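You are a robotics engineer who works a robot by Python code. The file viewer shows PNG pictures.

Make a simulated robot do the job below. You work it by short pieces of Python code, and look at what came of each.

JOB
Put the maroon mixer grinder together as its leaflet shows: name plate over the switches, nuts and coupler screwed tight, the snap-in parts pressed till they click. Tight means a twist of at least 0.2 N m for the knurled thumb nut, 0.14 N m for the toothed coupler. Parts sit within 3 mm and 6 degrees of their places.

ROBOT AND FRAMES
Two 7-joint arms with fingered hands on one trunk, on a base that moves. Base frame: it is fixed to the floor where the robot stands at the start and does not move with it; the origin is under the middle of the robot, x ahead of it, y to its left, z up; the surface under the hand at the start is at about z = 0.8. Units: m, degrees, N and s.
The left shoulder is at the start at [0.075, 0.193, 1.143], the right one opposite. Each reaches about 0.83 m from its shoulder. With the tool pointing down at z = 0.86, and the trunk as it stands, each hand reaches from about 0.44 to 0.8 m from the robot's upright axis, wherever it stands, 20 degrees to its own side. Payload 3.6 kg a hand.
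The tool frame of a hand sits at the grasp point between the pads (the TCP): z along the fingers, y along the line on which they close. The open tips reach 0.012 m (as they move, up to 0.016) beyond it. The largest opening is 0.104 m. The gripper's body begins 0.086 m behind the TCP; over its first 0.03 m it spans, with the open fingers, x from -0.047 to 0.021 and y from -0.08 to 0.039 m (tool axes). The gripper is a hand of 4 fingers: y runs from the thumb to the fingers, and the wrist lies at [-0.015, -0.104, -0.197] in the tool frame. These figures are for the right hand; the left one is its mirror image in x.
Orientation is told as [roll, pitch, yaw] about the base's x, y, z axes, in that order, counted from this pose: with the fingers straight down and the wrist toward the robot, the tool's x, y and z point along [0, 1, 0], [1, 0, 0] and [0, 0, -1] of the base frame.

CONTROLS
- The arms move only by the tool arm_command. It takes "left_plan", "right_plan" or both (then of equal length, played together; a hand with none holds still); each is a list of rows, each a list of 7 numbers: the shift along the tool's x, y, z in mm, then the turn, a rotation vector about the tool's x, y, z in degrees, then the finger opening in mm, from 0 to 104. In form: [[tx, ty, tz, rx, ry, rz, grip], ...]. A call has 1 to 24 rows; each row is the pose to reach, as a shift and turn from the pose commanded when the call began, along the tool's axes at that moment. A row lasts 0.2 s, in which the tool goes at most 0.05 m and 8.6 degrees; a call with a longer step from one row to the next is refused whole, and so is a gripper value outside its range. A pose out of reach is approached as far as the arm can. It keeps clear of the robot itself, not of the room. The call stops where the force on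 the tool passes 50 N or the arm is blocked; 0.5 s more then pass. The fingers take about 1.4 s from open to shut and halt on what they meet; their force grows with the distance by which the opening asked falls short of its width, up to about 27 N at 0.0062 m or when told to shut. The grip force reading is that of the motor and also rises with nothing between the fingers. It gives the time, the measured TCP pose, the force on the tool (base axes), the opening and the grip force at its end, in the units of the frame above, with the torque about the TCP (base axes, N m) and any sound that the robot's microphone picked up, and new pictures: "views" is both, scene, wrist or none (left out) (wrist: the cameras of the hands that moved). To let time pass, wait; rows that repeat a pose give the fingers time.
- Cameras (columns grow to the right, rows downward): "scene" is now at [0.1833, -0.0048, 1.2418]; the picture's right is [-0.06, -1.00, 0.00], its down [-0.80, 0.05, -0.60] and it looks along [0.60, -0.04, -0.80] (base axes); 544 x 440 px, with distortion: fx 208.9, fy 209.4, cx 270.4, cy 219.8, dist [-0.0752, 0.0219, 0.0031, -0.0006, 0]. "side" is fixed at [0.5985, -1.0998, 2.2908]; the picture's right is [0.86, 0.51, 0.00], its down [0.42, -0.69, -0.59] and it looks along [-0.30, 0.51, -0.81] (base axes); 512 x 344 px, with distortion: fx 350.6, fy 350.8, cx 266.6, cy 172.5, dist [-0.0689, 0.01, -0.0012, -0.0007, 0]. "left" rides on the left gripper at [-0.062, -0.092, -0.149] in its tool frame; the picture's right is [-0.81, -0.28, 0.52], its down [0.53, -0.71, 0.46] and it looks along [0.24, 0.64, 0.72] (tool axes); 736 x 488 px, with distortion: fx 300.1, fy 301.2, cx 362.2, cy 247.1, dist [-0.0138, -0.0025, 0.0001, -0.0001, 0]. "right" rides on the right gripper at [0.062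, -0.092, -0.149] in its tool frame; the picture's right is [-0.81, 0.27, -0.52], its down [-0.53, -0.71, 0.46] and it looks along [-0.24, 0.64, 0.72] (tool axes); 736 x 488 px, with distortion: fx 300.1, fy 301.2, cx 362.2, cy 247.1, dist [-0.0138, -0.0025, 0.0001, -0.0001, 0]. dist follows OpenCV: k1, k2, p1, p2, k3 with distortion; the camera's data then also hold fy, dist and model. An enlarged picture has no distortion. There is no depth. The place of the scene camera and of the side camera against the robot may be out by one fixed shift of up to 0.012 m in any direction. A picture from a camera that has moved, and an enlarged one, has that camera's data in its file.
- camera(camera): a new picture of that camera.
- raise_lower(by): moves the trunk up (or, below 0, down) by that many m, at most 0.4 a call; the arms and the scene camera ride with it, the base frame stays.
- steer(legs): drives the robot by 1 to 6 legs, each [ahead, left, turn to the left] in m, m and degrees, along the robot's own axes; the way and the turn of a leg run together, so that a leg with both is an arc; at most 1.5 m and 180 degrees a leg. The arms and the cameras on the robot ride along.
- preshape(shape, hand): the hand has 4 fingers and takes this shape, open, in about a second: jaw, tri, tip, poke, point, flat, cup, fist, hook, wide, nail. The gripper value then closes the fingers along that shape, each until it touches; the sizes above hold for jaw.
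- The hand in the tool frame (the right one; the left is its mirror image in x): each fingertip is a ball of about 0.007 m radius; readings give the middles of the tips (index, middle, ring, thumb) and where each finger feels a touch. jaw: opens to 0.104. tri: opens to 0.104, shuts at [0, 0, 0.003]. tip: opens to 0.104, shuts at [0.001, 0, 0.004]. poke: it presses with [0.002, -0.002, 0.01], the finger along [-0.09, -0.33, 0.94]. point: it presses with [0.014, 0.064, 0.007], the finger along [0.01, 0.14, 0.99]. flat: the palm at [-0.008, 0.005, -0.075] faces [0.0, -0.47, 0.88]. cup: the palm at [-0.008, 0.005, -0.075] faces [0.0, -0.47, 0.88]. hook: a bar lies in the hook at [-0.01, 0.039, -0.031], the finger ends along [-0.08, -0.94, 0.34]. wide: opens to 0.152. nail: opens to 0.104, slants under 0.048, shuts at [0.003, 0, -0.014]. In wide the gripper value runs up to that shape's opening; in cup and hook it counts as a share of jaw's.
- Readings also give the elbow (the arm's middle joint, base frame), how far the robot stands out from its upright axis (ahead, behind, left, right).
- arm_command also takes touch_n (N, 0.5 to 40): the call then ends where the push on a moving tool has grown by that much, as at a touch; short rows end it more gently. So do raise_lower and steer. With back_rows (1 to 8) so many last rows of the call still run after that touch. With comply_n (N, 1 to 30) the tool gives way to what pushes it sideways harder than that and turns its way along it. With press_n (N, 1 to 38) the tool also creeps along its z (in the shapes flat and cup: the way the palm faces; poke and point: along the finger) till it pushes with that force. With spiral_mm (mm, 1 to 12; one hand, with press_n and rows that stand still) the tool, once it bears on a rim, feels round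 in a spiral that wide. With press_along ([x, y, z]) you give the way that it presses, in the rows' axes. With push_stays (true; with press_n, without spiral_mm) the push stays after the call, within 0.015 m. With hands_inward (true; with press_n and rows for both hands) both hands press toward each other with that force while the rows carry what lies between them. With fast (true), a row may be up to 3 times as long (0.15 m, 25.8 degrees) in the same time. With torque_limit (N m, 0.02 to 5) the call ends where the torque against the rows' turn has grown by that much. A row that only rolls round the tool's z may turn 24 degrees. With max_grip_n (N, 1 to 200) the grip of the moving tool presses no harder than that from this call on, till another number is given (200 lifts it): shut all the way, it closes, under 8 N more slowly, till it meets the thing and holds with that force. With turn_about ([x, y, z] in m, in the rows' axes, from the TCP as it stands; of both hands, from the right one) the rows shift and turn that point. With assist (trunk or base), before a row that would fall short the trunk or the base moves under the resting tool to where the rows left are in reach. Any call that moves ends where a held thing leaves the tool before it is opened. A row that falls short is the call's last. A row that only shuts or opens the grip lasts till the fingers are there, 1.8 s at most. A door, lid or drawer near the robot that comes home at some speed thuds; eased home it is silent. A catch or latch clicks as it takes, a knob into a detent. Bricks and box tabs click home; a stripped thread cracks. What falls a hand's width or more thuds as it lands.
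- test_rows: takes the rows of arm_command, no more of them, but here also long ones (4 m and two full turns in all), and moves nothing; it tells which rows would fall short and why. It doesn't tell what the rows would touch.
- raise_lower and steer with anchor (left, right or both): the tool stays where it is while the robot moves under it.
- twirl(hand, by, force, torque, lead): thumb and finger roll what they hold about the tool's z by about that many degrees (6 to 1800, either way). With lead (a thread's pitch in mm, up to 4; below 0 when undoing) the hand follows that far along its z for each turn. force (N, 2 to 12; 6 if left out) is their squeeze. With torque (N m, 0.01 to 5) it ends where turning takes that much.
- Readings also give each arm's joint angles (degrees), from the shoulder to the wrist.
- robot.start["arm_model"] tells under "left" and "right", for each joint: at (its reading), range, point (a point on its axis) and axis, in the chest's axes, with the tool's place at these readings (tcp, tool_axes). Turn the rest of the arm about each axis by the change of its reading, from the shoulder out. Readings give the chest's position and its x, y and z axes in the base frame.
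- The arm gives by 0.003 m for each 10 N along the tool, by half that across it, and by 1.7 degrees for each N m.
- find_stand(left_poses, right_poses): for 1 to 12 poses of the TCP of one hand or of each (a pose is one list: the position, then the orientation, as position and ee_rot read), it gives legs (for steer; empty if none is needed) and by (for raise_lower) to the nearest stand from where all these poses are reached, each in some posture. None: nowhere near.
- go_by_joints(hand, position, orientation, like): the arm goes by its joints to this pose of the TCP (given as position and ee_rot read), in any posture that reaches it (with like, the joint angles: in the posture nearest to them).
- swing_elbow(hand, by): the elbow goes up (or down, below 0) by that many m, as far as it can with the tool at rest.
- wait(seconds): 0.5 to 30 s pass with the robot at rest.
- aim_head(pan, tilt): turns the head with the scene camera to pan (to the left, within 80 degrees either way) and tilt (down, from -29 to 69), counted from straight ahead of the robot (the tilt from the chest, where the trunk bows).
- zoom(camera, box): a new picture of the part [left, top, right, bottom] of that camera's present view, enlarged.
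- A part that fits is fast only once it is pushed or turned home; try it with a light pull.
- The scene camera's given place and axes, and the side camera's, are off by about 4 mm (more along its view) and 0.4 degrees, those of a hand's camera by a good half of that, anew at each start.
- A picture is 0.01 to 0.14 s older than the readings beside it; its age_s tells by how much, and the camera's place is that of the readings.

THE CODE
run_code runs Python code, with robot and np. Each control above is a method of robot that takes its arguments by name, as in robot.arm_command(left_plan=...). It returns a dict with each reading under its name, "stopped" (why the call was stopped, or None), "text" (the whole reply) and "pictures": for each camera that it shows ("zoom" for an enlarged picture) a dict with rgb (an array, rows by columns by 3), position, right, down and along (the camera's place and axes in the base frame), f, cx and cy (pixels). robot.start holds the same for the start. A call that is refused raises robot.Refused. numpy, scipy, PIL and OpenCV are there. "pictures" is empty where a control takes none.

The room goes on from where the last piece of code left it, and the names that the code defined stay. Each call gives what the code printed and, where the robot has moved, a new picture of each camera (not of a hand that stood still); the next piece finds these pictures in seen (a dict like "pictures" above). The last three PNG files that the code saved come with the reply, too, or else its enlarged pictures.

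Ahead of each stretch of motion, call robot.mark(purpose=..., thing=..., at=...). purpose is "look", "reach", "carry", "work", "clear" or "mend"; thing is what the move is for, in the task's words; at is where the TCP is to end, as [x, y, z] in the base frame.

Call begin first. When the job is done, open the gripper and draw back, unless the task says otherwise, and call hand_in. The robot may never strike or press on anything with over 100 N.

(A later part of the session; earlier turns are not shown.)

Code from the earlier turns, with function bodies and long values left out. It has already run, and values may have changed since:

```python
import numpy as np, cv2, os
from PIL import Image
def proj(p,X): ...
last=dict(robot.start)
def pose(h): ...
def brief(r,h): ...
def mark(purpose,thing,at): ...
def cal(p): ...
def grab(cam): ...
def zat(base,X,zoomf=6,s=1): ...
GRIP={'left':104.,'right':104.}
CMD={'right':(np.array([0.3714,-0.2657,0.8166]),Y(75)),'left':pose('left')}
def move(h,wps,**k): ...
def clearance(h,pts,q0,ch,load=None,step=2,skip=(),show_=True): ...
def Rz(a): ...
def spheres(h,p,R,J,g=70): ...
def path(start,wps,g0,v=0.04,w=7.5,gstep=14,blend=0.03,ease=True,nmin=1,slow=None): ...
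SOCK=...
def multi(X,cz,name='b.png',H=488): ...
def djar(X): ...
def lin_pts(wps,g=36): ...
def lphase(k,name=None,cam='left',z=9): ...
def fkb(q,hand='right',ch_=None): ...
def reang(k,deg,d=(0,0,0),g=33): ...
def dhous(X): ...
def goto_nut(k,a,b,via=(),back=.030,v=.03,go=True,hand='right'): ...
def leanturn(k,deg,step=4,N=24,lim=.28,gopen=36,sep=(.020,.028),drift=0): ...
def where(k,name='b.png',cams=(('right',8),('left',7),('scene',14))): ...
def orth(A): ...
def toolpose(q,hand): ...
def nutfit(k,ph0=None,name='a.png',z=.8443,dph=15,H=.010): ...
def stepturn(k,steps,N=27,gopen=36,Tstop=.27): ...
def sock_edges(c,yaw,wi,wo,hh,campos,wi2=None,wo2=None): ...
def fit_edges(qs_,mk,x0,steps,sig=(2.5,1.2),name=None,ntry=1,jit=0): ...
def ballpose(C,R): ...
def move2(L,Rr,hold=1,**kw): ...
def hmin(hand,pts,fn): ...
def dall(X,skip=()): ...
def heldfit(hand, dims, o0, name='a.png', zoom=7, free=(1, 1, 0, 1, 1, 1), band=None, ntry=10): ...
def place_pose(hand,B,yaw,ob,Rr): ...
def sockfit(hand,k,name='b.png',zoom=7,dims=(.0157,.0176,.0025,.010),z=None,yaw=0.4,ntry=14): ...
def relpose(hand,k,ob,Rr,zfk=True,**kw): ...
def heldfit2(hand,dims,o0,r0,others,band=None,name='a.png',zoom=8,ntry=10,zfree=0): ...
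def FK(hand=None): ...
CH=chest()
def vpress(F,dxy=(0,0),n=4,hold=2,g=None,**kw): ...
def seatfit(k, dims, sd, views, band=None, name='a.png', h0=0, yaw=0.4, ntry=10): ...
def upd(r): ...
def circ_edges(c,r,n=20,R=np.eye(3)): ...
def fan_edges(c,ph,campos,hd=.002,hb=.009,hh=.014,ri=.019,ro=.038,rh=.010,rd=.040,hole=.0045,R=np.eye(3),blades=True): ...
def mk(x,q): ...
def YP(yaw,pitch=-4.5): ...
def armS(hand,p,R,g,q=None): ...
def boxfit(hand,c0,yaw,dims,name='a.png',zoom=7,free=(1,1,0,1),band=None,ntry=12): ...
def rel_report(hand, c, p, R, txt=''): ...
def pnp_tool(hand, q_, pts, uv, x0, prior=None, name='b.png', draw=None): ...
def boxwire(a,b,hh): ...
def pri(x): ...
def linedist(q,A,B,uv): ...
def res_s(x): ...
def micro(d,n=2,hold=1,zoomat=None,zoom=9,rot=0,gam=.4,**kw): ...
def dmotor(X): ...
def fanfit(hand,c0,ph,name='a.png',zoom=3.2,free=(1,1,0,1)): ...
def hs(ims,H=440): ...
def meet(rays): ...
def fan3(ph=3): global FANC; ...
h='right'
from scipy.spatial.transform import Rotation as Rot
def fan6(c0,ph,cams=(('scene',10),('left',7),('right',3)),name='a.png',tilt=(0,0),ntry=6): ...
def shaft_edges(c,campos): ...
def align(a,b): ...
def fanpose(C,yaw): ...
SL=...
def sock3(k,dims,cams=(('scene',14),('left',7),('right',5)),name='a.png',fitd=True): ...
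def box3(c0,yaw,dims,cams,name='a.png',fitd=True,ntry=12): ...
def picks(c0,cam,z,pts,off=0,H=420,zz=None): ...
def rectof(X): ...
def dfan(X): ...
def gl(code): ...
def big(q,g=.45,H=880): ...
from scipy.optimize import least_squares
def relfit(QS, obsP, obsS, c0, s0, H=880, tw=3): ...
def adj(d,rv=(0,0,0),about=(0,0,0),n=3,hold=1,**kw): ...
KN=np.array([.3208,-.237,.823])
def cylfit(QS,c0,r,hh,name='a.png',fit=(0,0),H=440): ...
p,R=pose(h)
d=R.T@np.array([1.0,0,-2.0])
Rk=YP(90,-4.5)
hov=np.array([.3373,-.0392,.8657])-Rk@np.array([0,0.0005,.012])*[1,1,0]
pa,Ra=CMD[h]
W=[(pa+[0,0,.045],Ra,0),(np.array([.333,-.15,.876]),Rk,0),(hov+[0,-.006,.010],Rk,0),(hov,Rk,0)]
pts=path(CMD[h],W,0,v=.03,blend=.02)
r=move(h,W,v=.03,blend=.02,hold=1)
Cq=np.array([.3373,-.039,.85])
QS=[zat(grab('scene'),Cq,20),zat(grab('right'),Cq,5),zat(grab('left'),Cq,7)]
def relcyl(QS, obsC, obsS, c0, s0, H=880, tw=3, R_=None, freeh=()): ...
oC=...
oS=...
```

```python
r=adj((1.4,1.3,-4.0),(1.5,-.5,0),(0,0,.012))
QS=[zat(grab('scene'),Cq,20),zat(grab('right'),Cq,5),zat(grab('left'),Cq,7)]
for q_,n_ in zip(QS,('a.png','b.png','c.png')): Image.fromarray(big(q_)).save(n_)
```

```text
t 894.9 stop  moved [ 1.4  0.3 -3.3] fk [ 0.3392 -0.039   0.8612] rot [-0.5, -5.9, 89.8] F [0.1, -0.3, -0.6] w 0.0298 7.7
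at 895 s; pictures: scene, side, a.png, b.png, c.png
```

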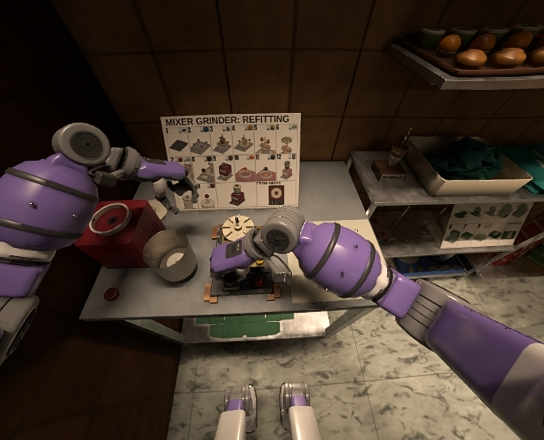

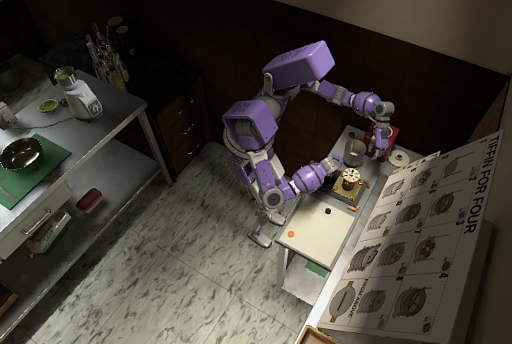

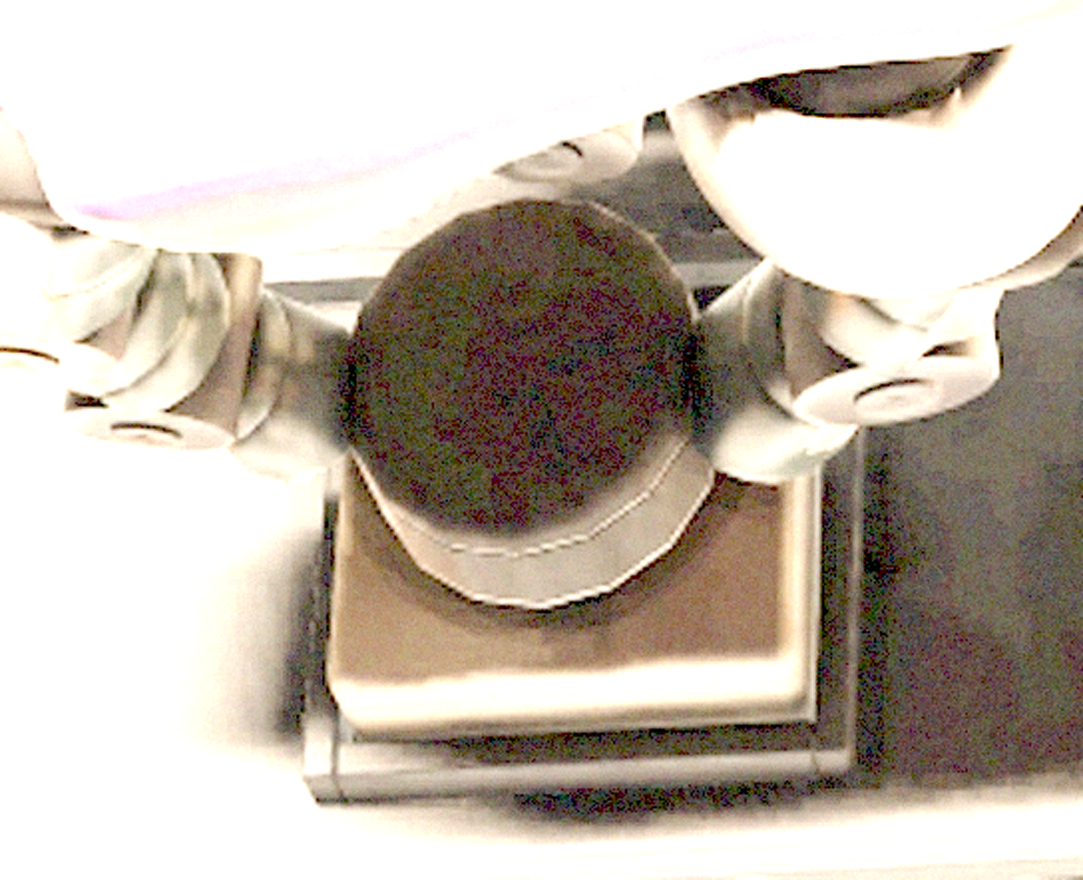

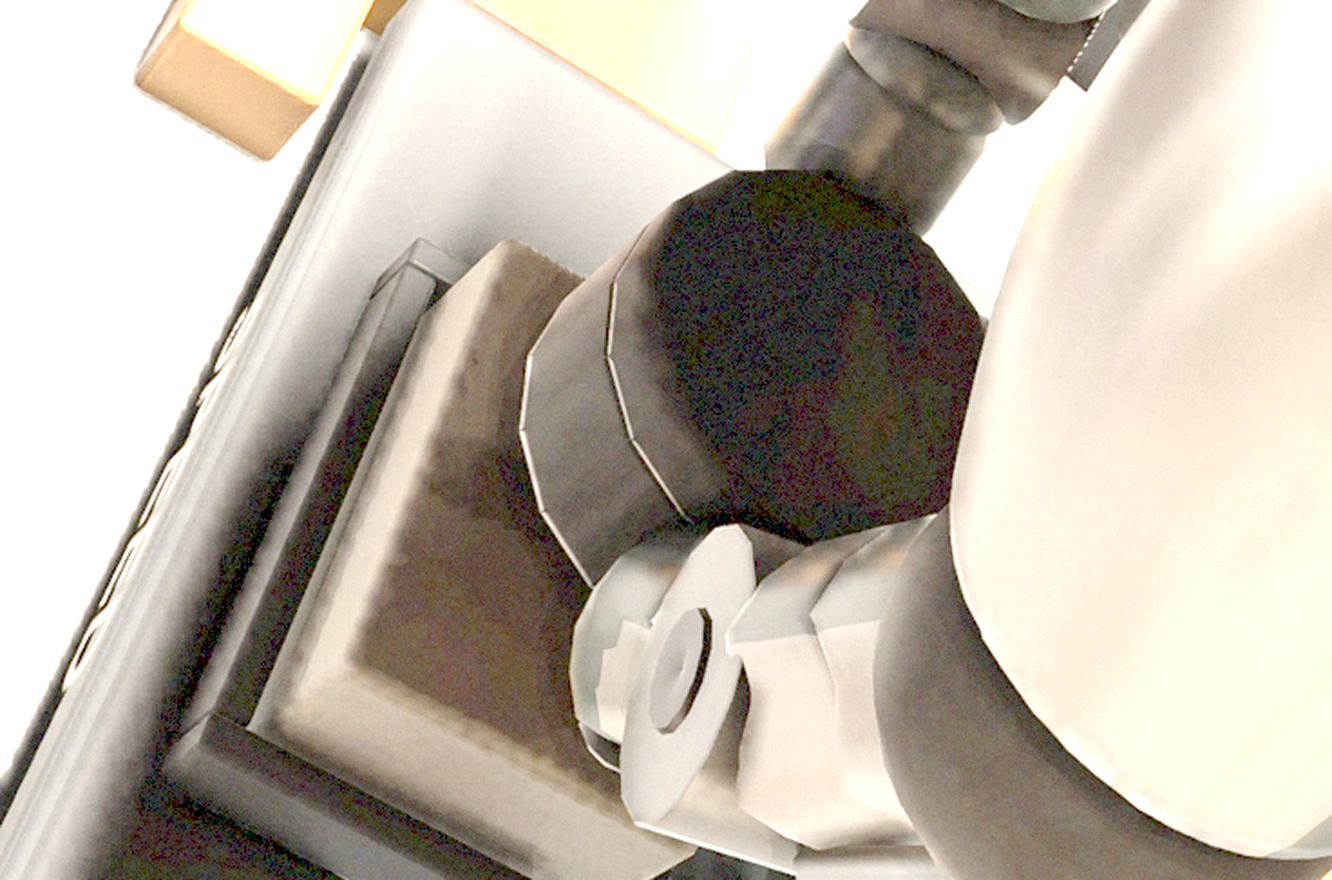

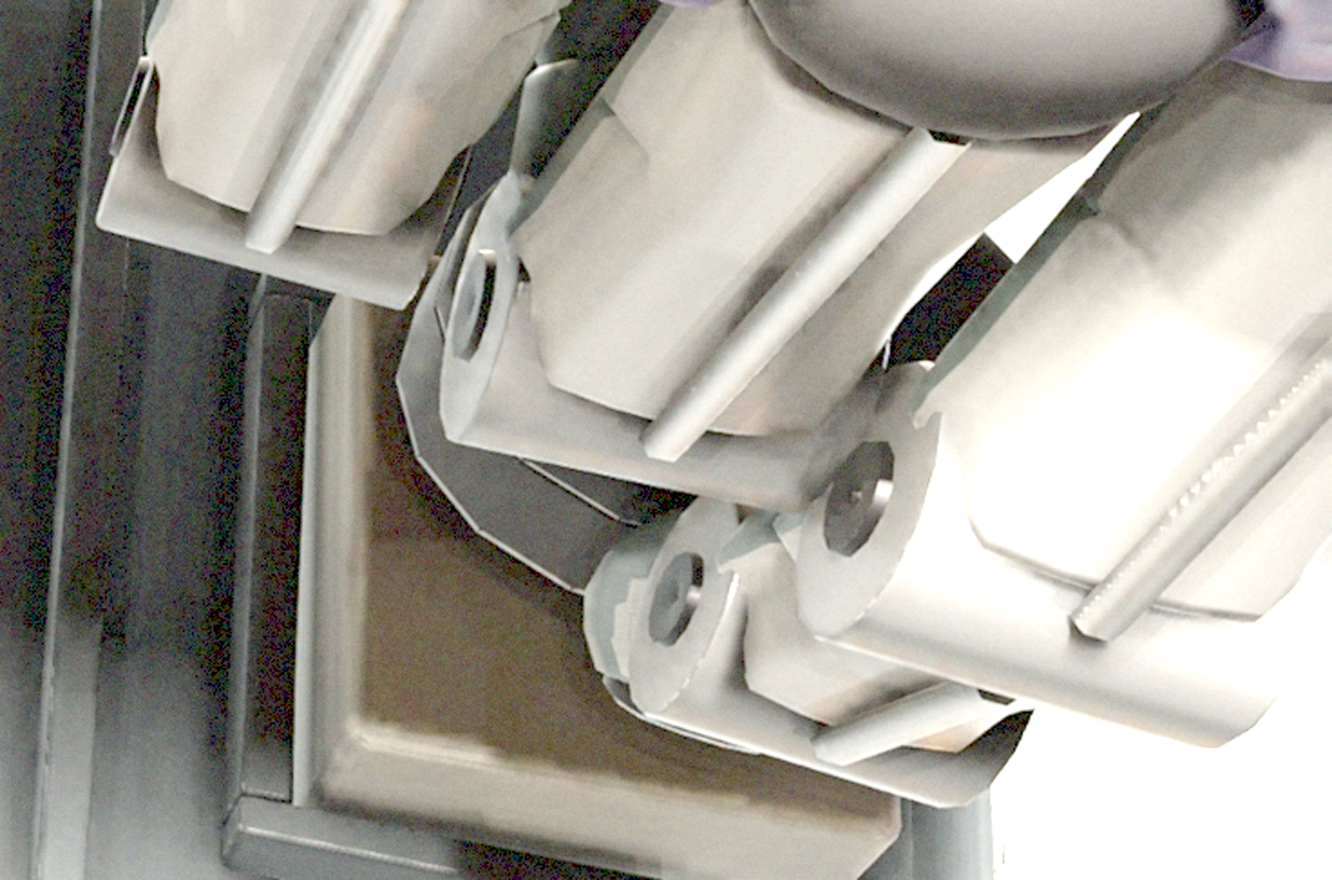

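```python
oC=[[(15.5,14.7,[(358,318),(394,264),(454,219),(521,200),(588,201),(644,233)]),(12,14.7,[(443,548),(511,555),(581,534),(641,496),(686,440)]),(0,14.7,[(416,564),(470,599),(540,609),(610,591),(668,549),(713,485)])],
    [(15.5,14.7,[(674,203),(737,171),(826,171),(922,238),(968,299)]),(12,14.7,[(645,226),(615,278),(608,356),(633,441),(683,517)]),(0,14.7,[(568,297),(529,355),(521,430),(541,510),(593,587)])],
    [(0,14.7,[(398,381),(416,456),(477,531),(577,594)]),(12,14.7,[(542,470),(622,521)])]]
oS=[[((-18.7,23.6,0),(305,772)),((-18.7,-23.6,0),(855,748)),((-15.8,-20.8,0),(816,720))],
    [((-18.7,23.6,0),(419,237)),((-15.8,-20.8,0),(247,728)),((-18.7,-23.6,0),(201,746))],
    [((15.8,20.8,0),(292,805)),((15.8,-20.8,0),(314,298)),((18.7,-23.6,0),(267,268))]]
d_,r_=relcyl(QS,oC,oS,SOCK['speed']+[0,0,.027],SOCK['speed'],freeh=(15.5,12))
```

```text
part - seat (mm) [ 0.09 -0.61 27.44] tilt [-0.3  0.4] dr 0.13 seat yaw 0.3 cam off/dh [ 0.9 -0.4  2.1  0.8  1.   0.4  0.2  0.3] rms 0.18
at 895 s; pictures: none, as the robot has not moved
```

```python
mark('work','knob',[.3385,-.039,.849])
r=adj((0,.6,-13),n=7,hold=1,touch_n=4.5)
print(r['right_touch'])
QS=[zat(grab('scene'),Cq,20),zat(grab('right'),Cq,5),zat(grab('left'),Cq,7)]
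Image.fromarray(hs([big(q_) for q_ in QS],440)).save('a.png')
```

```text
t 896.8 stop  moved [ -0.4   0.8 -13.4] fk [ 0.3389 -0.0381  0.8479] rot [-0.4, -5.8, 89.8] F [0.1, -0.4, -0.4] w 0.0297 8.3
[[0.0006, 0.0157, 0.0036], None, None, [-0.0003, -0.0136, 0.0015]]
at 897 s; pictures: scene, right, side, a.png
```

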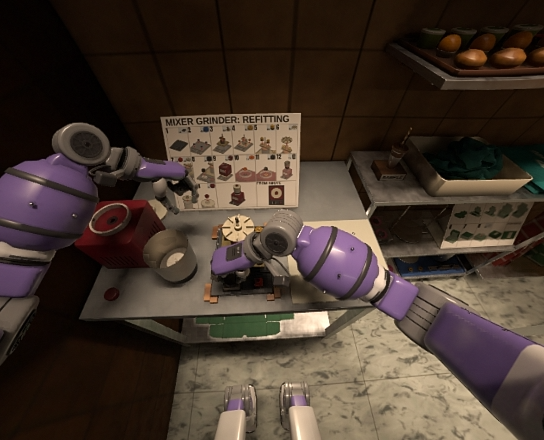

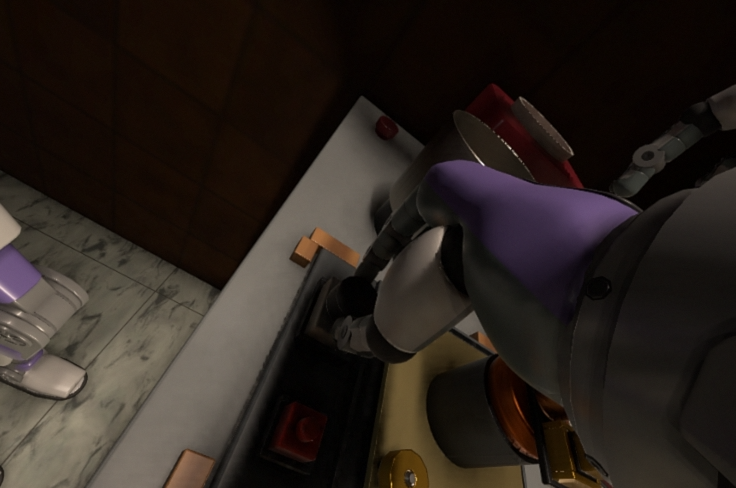

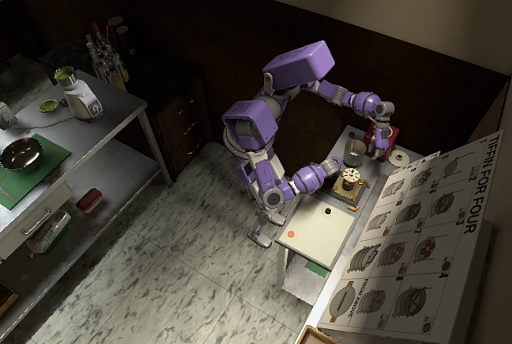

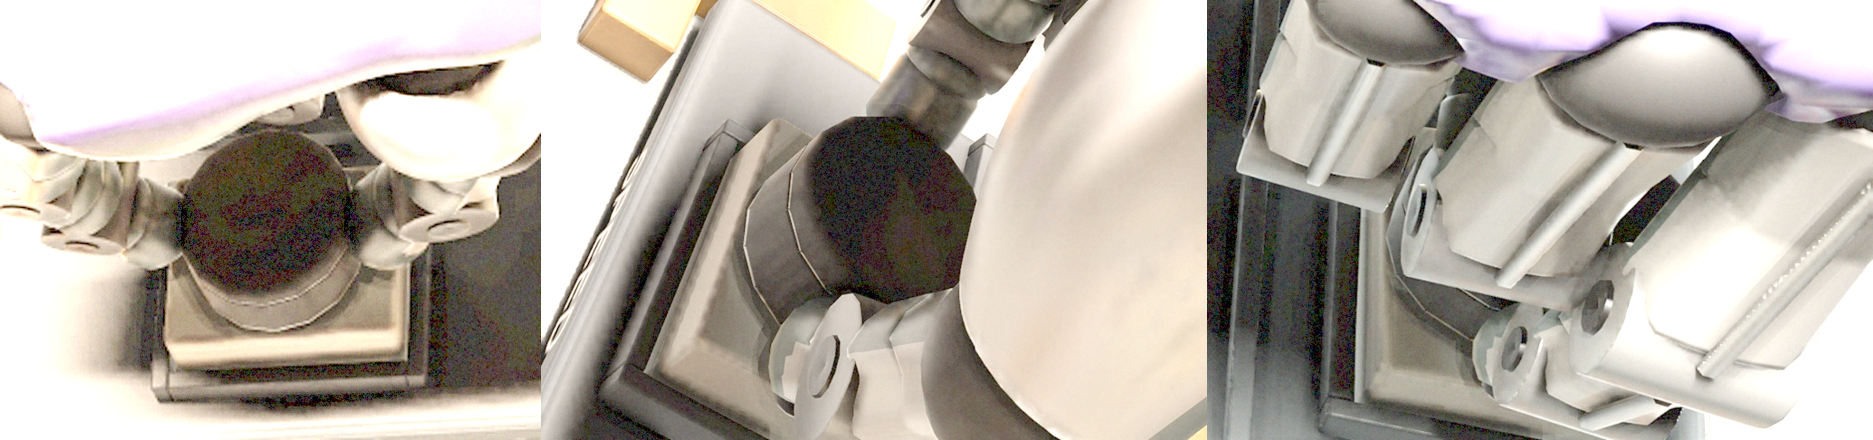

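```python
r=adj((0,0,-5),n=4,hold=1,touch_n=9)
print(r['right_touch'])
QS=[zat(grab('scene'),Cq,20),zat(grab('right'),Cq,5),zat(grab('left'),Cq,7)]
Image.fromarray(hs([big(q_) for q_ in QS],440)).save('a.png')
```

```text
t 898.0 stop  moved [ 0.9  0.3 -2.7] fk [ 0.3397 -0.0378  0.8451] rot [-0.4, -5.8, 89.8] F [-0.9, -2.3, 6.3] w 0.0289 8.1
[[0.0013, 0.014, 0.0018], None, None, [-0.0011, -0.0173, 0.0058]]
at 898 s; pictures: scene, right, side, a.png
```

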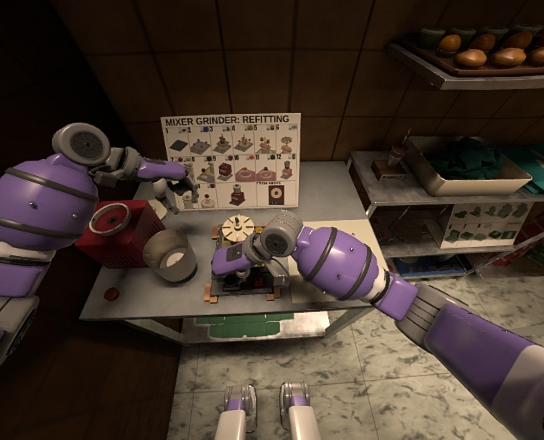

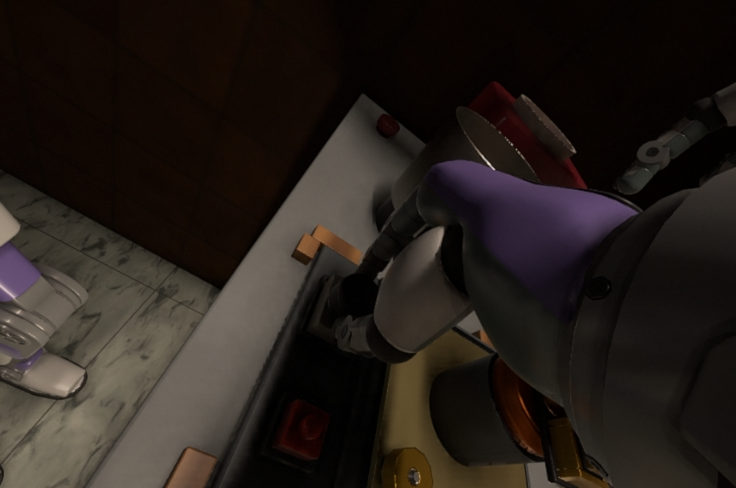

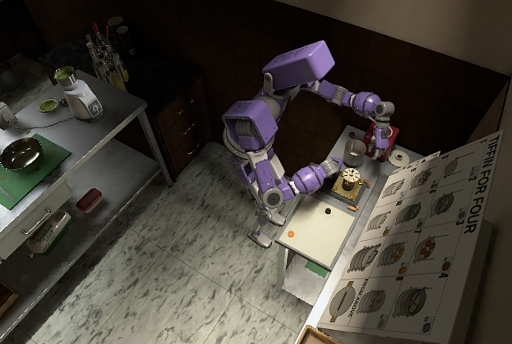

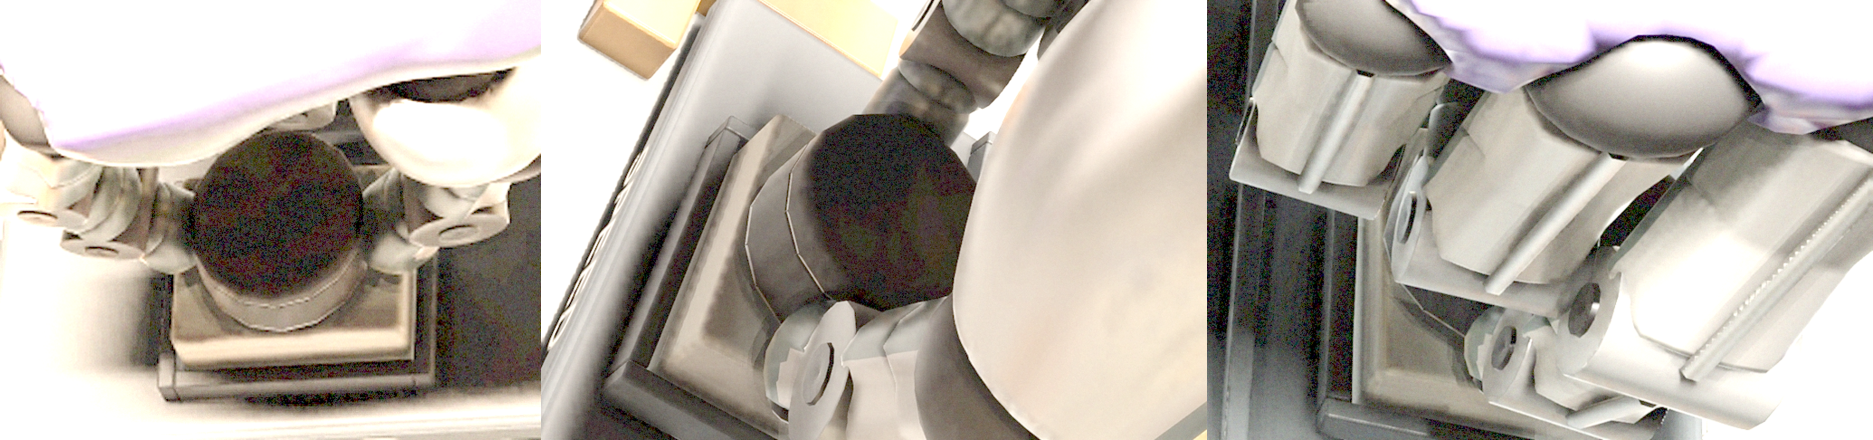

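```python
p,R=pose(h); up=lambda mm,dx=0,dy=0: list(R.T@np.array([dx,dy,mm]))
rows=[[*up(2),0,0,0,36],[*up(2),0,0,0,38],[*up(14,-1,-.5),0,0,0,38],[*up(24,-1.5,-1),0,0,0,36],[*up(24,-1.5,-1),0,0,0,4]]
r=upd(robot.arm_command(right_plan=rows)); GRIP[h]=4; CMD[h]=(.5*FK()+.5*pose(h)[0],pose(h)[1]); print(FK(),r['right_fingertips'],r['right_wrist_force'])
QS=[zat(grab('scene'),Cq,20),zat(grab('right'),Cq,5),zat(grab('left'),Cq,7)]
Image.fromarray(hs([big(q_) for q_ in QS],440)).save('a.png')
```

```text
[ 0.3375 -0.0395  0.868 ] [[0.0009, 0.0094, 0.0036], [-0.0091, -0.0035, -0.047], [-0.0257, -0.0075, -0.0553], [0.0001, -0.0099, 0.0028]] [-0.5, 0.2, -0.2]
at 901 s; pictures: scene, right, side, a.png
```

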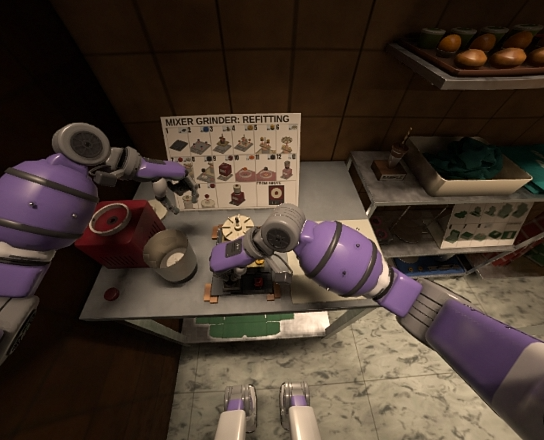

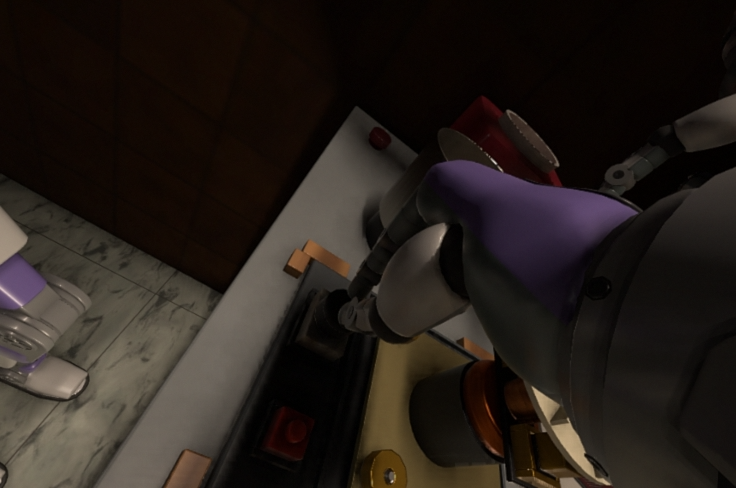

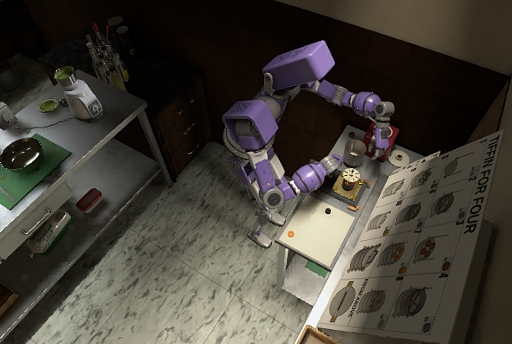

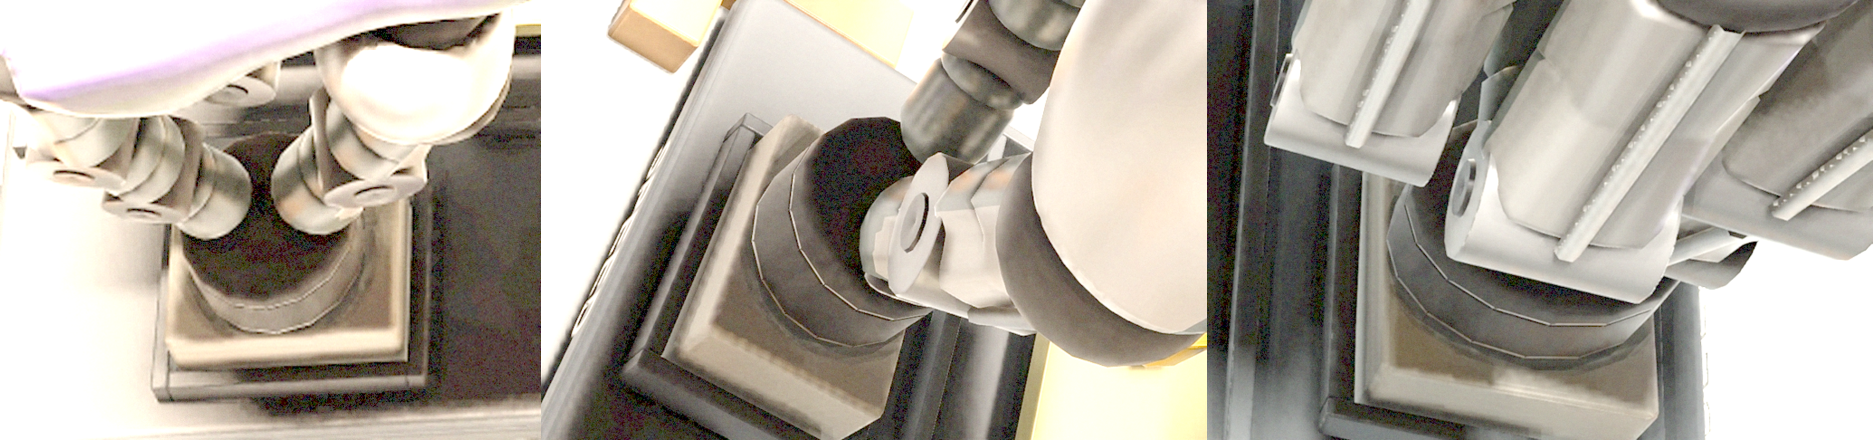

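```python
r=adj((0,0,-14),n=7,hold=0,touch_n=11)
print(r['right_touch'])
QS=[zat(grab('scene'),Cq,20),zat(grab('right'),Cq,5),zat(grab('left'),Cq,7)]
Image.fromarray(hs([big(q_) for q_ in QS],440)).save('a.png')
```

```text
*** HEARD snap at 902.9
t 902.9 stop stopped in row 6 (right hand): moved [ 1.1 -0.6 -5.2] fk [ 0.3386 -0.0401  0.8627] rot [-0.4, -5.8, 89.9] F [-0.1, -1.6, 1.9] w 0.0034 0.1
[None, None, None, [-0.0013, -0.0129, 0.0109]]
at 903 s; pictures: scene, right, side, a.png
```

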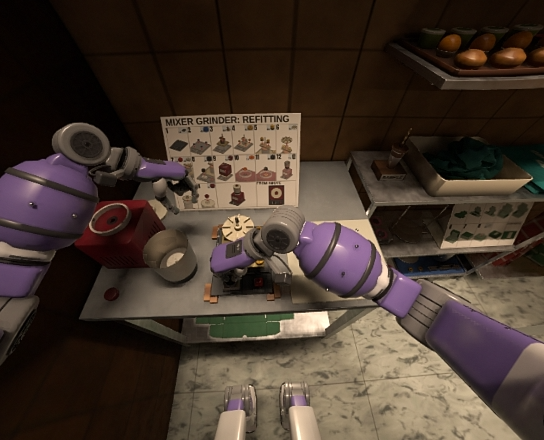

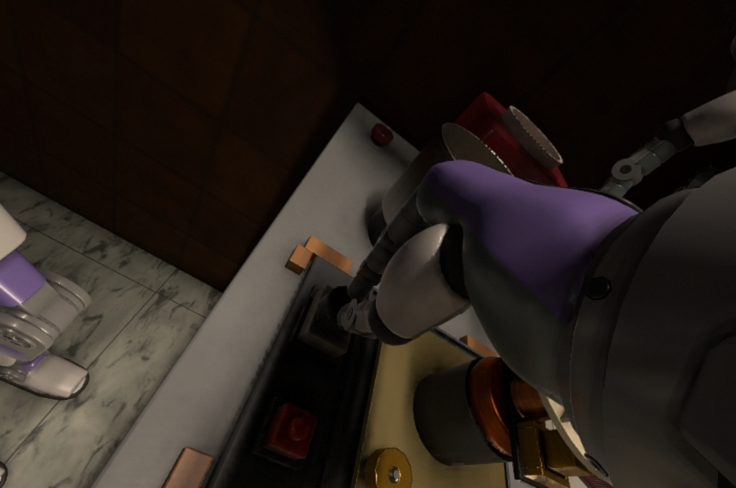

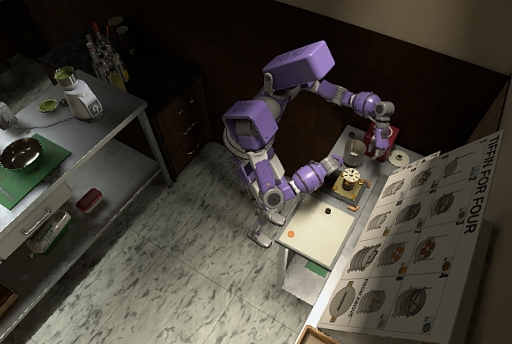

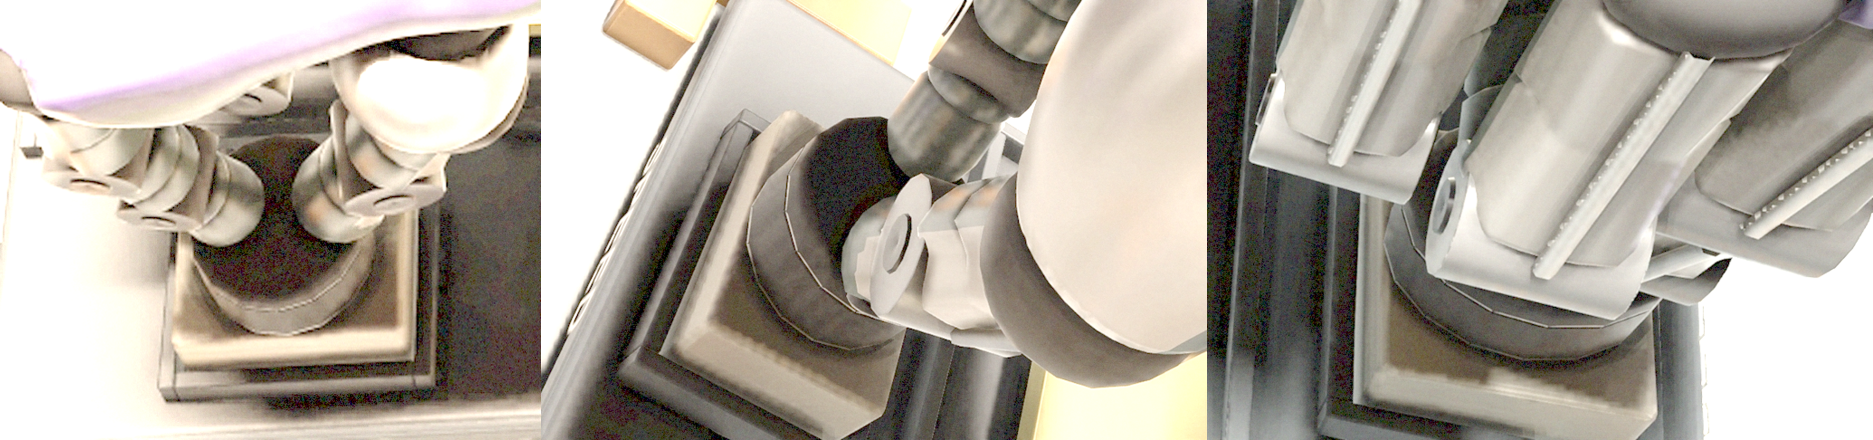

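```python
o,m=fan6(np.array([.4425,-.0648,.927]),-2,cams=(('left',3.2),),ntry=6) if False else (None,None)
pa,Ra=CMD[h]; Rf=YP(75,-1.5); FA=np.array([.4424,-.0647,.9409])
W=[(pa+[-.002,-.004,.07],Ra,20),(np.array([.36,-.055,.995]),YP(84,-4),26),(FA+[0,0,.056],Rf,26),(FA+[0,0,.018],Rf,22)]
pts=path(CMD[h],W,4,v=.035,blend=.02); o=clearance(h,pts,np.array(last['right_joint angles']),CH,step=1)
SR=spheres(h,*pts[-1][:2],o[-1][3],20)
print(sorted((round(np.linalg.norm(a[1]-b[1])-a[2]-b[2],3),a[0],b[0]) for a in SL for b in SR)[:3])
```

```text
0 [ 0.338 -0.041  0.882] [ 47  22 -55 111  57 -68 -29] e0 m33 elb [ 0.2  -0.41  1.01] fan/mcp 32
1 [ 0.337 -0.043  0.916] [ 49  23 -54 115  59 -73 -25] e0 m29 elb [ 0.21 -0.41  1.02] fan/ringf 43
2 [ 0.342 -0.046  0.948] [ 52  22 -52 118  60 -77 -20] e0 m26 elb [ 0.23 -0.41  1.02] fan/tip 51
3 [ 0.354 -0.052  0.979] [ 56  22 -50 119  61 -81 -15] e0 m25 elb [ 0.24 -0.4   1.04] fan/tip 52
4 [ 0.376 -0.057  0.995] [ 59  21 -48 117  62 -83 -13] e0 m27 elb [ 0.26 -0.4   1.05] fan/tip 52
5 [ 0.41  -0.061  0.996] [ 61  20 -47 111  61 -83 -13] e0 m32 elb [ 0.27 -0.39  1.06] motor/tip 26
6 [ 0.438 -0.064  0.992] [ 63  18 -47 106  60 -82 -13] e0 m33 elb [ 0.27 -0.39  1.06] motor/tip 16
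7 [ 0.442 -0.065  0.971] [ 61  19 -48 104  59 -79 -16] e0 m36 elb [ 0.27 -0.39  1.05] motor/tip 8
8 [ 0.442 -0.065  0.959] [ 60  19 -48 103  58 -78 -17] e0 m37 elb [ 0.26 -0.39  1.05] motor/tip 7
  min: wall/pip@1 370, back/mcp@7 374, leaf/ringf@8 200, housing/ringf@0 207, jar/ringf@0 66, table/pip@0 104, motor/tip@8 7, fan/tip@8 11, trunk/@3 143 | margin 25 err 0.0
[(0.067, 'pip', 'pip'), (0.067, 'pip', 'ringf'), (0.068, 'tip', 'pip')]
at 903 s; pictures: none, as the robot has not moved
```

```python
mark('reach','fan',FA+[0,0,.011])
r=move(h,W,v=.035,blend=.02,hold=1); print(FK(),r['right_fingertips'])
o,m=fan6(np.array([.4425,-.0648,.927]),-2,cams=(('scene',8),('left',3.2),('right',3)),ntry=6)
multi(SOCK['speed']+[0,-.03,.005],(('scene',9),('left',4)),'c.png',440)
```

```text
t=905.4 stop=None pos=[0.4414, -0.062, 0.9608] rot=[0.1, -1.5, 74.9] F=[0.0, -1.2, 0.2] T=[0.02, 0.01, 0.02] w=0.0248 g=0.0
   q=[60.6, 18.8, -48.6, 102.9, 58.3, -77.8, -16.2] elbow=[0.2661, -0.3879, 1.0503]
   > right joints allow a turn about the tool's z of: [110.0, -160.0]
   meas-cmd [-1.   2.7  1.9]
[ 0.4417 -0.0631  0.9594] [[0.0001, 0.0179, 0.0038], [-0.0091, -0.0035, -0.047], [-0.0257, -0.0075, -0.0553], [0.0004, -0.0191, 0.0028]]
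scene [ 0.444  -0.0642  0.9251] [-0.2  0.   1.3] 1.7
left [ 0.4422 -0.0639  0.927 ] [ 0.2  0.  -1.9] 2.14
right [ 0.4445 -0.0628  0.9267] [ 0.2  0.2 -2. ] 2.05
  in tool: centre [-2.2 -0.1 34.8] axis [-0.002  0.024 -1.   ]
meet [ 0.4428 -0.0639  0.9277]
at 905 s; pictures: scene, right, side, a.png, c.png
```

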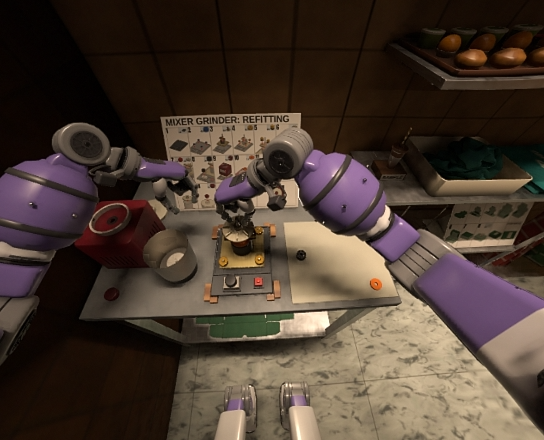

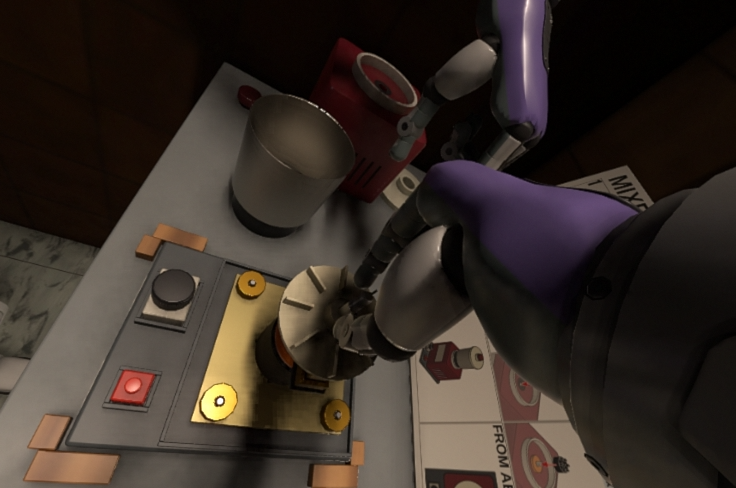

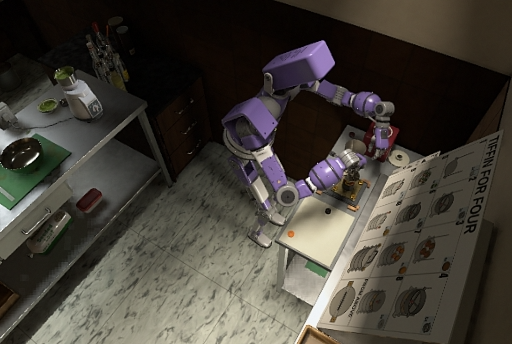

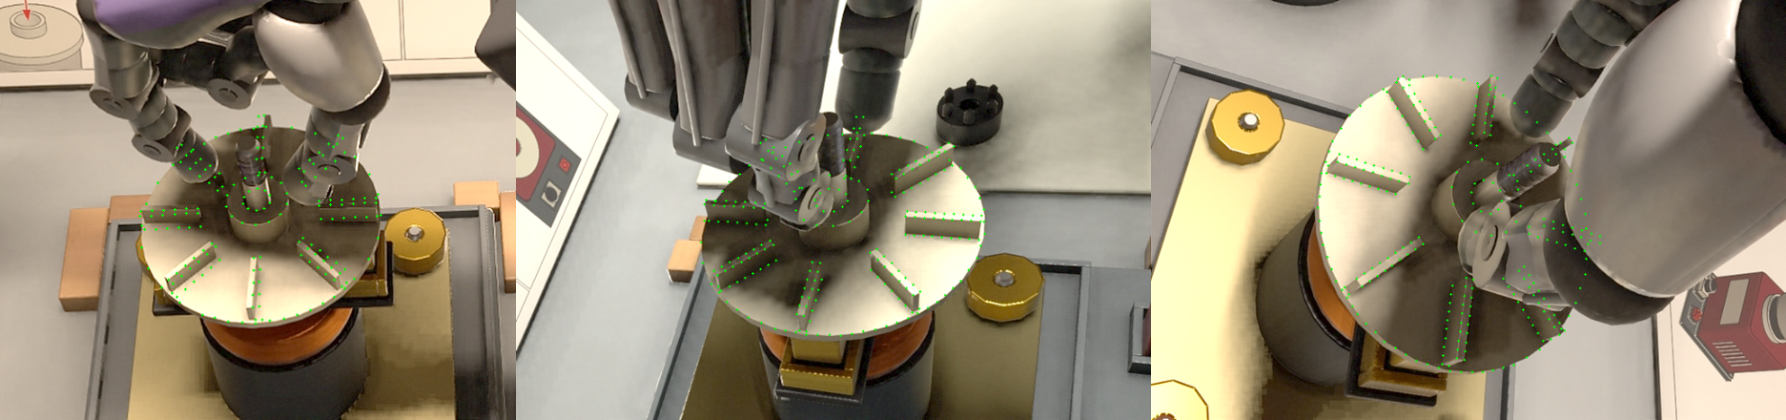

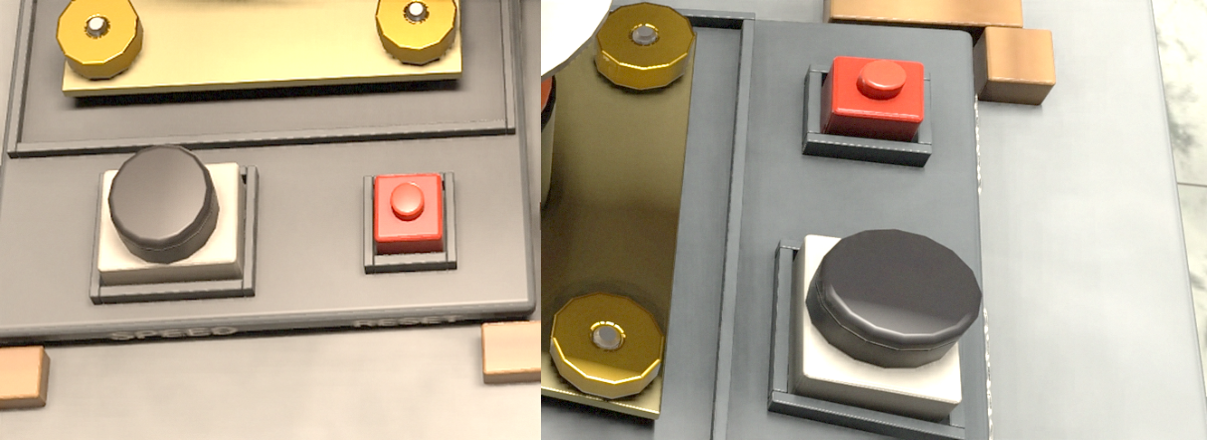

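```python
mark('work','fan',FA+[0,0,.010])
p,R=pose(h); f0=FK(); up=lambda mm,dx=0,dy=0: list(R.T@np.array([dx,dy,mm]))
rows=[[*up(-2,.7,-.2),0,0,0,16],[*up(-4,1.4,-.4),0,0,0,11],[*up(-5,1.4,-.4),0,0,0,11]]+[[*up(-5-2*i,1.4,-.4),0,0,0,11] for i in range(1,8)]
r=upd(robot.arm_command(right_plan=rows,touch_n=12)); GRIP[h]=11; CMD[h]=(.5*FK()+.5*pose(h)[0],pose(h)[1])
print(r['stopped'],FK(),r['right_fingertips'],r['right_wrist_force'],r.get('right_touch'))
o,m=fan6(np.array([.4425,-.0645,.927]),-2,cams=(('scene',8),('left',3.2),('right',3)),ntry=6)
```

```text
None [ 0.4466 -0.0647  0.9444] [[0.0011, 0.0097, 0.0024], [-0.0089, -0.0034, -0.0519], [-0.025, -0.0053, -0.0602], [0.0001, -0.0122, 0.001]] [3.3, -0.3, 7.7] None
scene [ 0.4332 -0.0659  0.9392] [3.  2.4 1.5] 1.68
left [ 0.4411 -0.0643  0.927 ] [-0.1 -0.  -2.3] 2.18
right [ 0.4419 -0.0643  0.9261] [ 0.1  0.1 -2.4] 2.01
  in tool: centre [ 4.1 -0.  20.7] axis [-0.011  0.031 -0.999]
meet [ 0.4414 -0.0644  0.927 ]
at 908 s; pictures: scene, right, side, a.png
```

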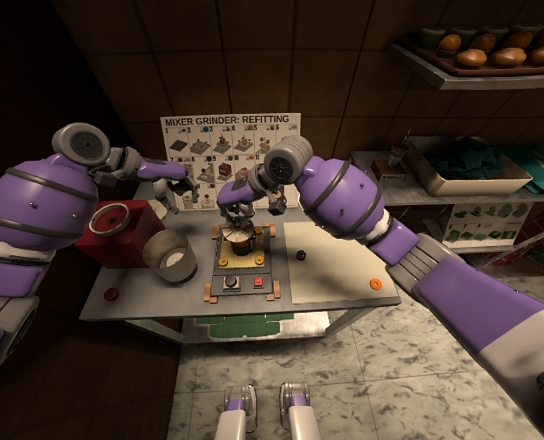

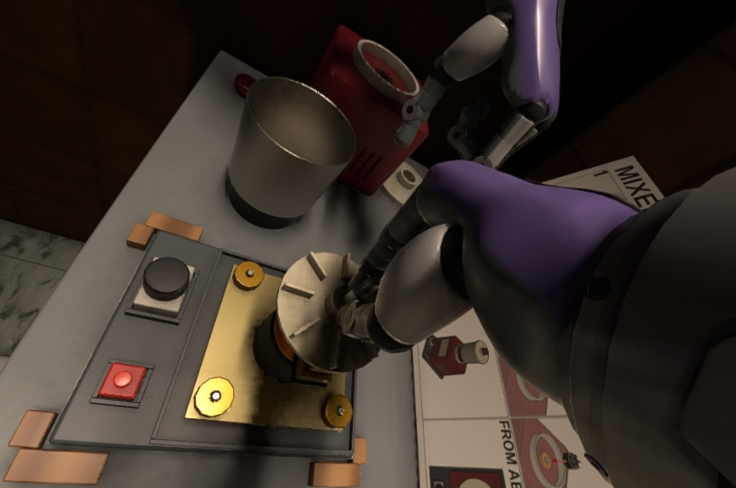

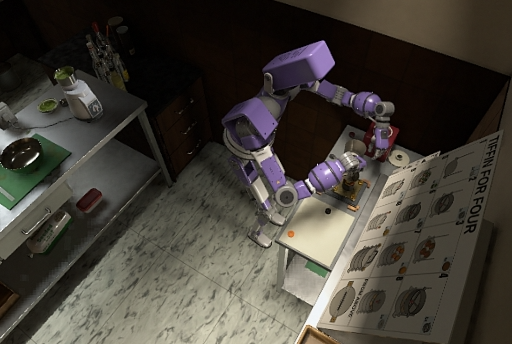

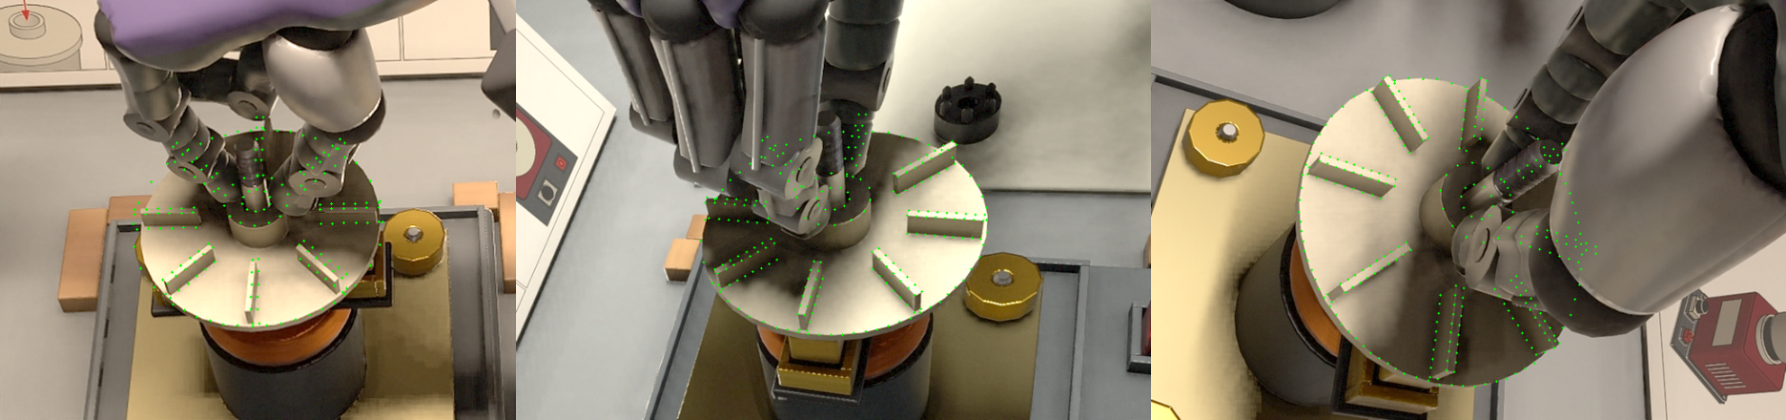

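```python
r=adj((-1.5,0,-3.2),n=3,hold=2)
print([l for l in r['text'].split('\n') if 'right_mean' in l or 'touch' in l],r['right_fingertips'])
o,m=fan6(np.array([.4415,-.0645,.927]),-2,cams=(('left',3.2),('right',3)),ntry=6)
multi([.4425,-.0645,.945],(('scene',16),('left',7),('right',6)),'c.png',440)
```

```text
t 909.4 stop  moved [-0.5  0.3 -1.9] fk [ 0.446  -0.0645  0.9425] rot [-0.6, -2.0, 74.6] F [5.7, -0.5, 14.0] w 0.0104 2.3
['right_mean force: [5.56, -3.01, 16.87]'] [[0.0011, 0.008, 0.0019], [-0.0075, -0.0034, -0.0537], [-0.0253, -0.0054, -0.0622], [-0.0006, -0.0092, 0.0007]]
left [ 0.4412 -0.0645  0.9272] [0.3 0.1 0.1] 2.2
right [ 0.4425 -0.0642  0.9264] [0.4 0.2 0.2] 2.02
  in tool: centre [ 3.1 -0.9 18.4] axis [-0.014  0.03  -0.999]
meet [ 0.4416 -0.0646  0.9273]
at 909 s; pictures: scene, side, a.png, c.png
```

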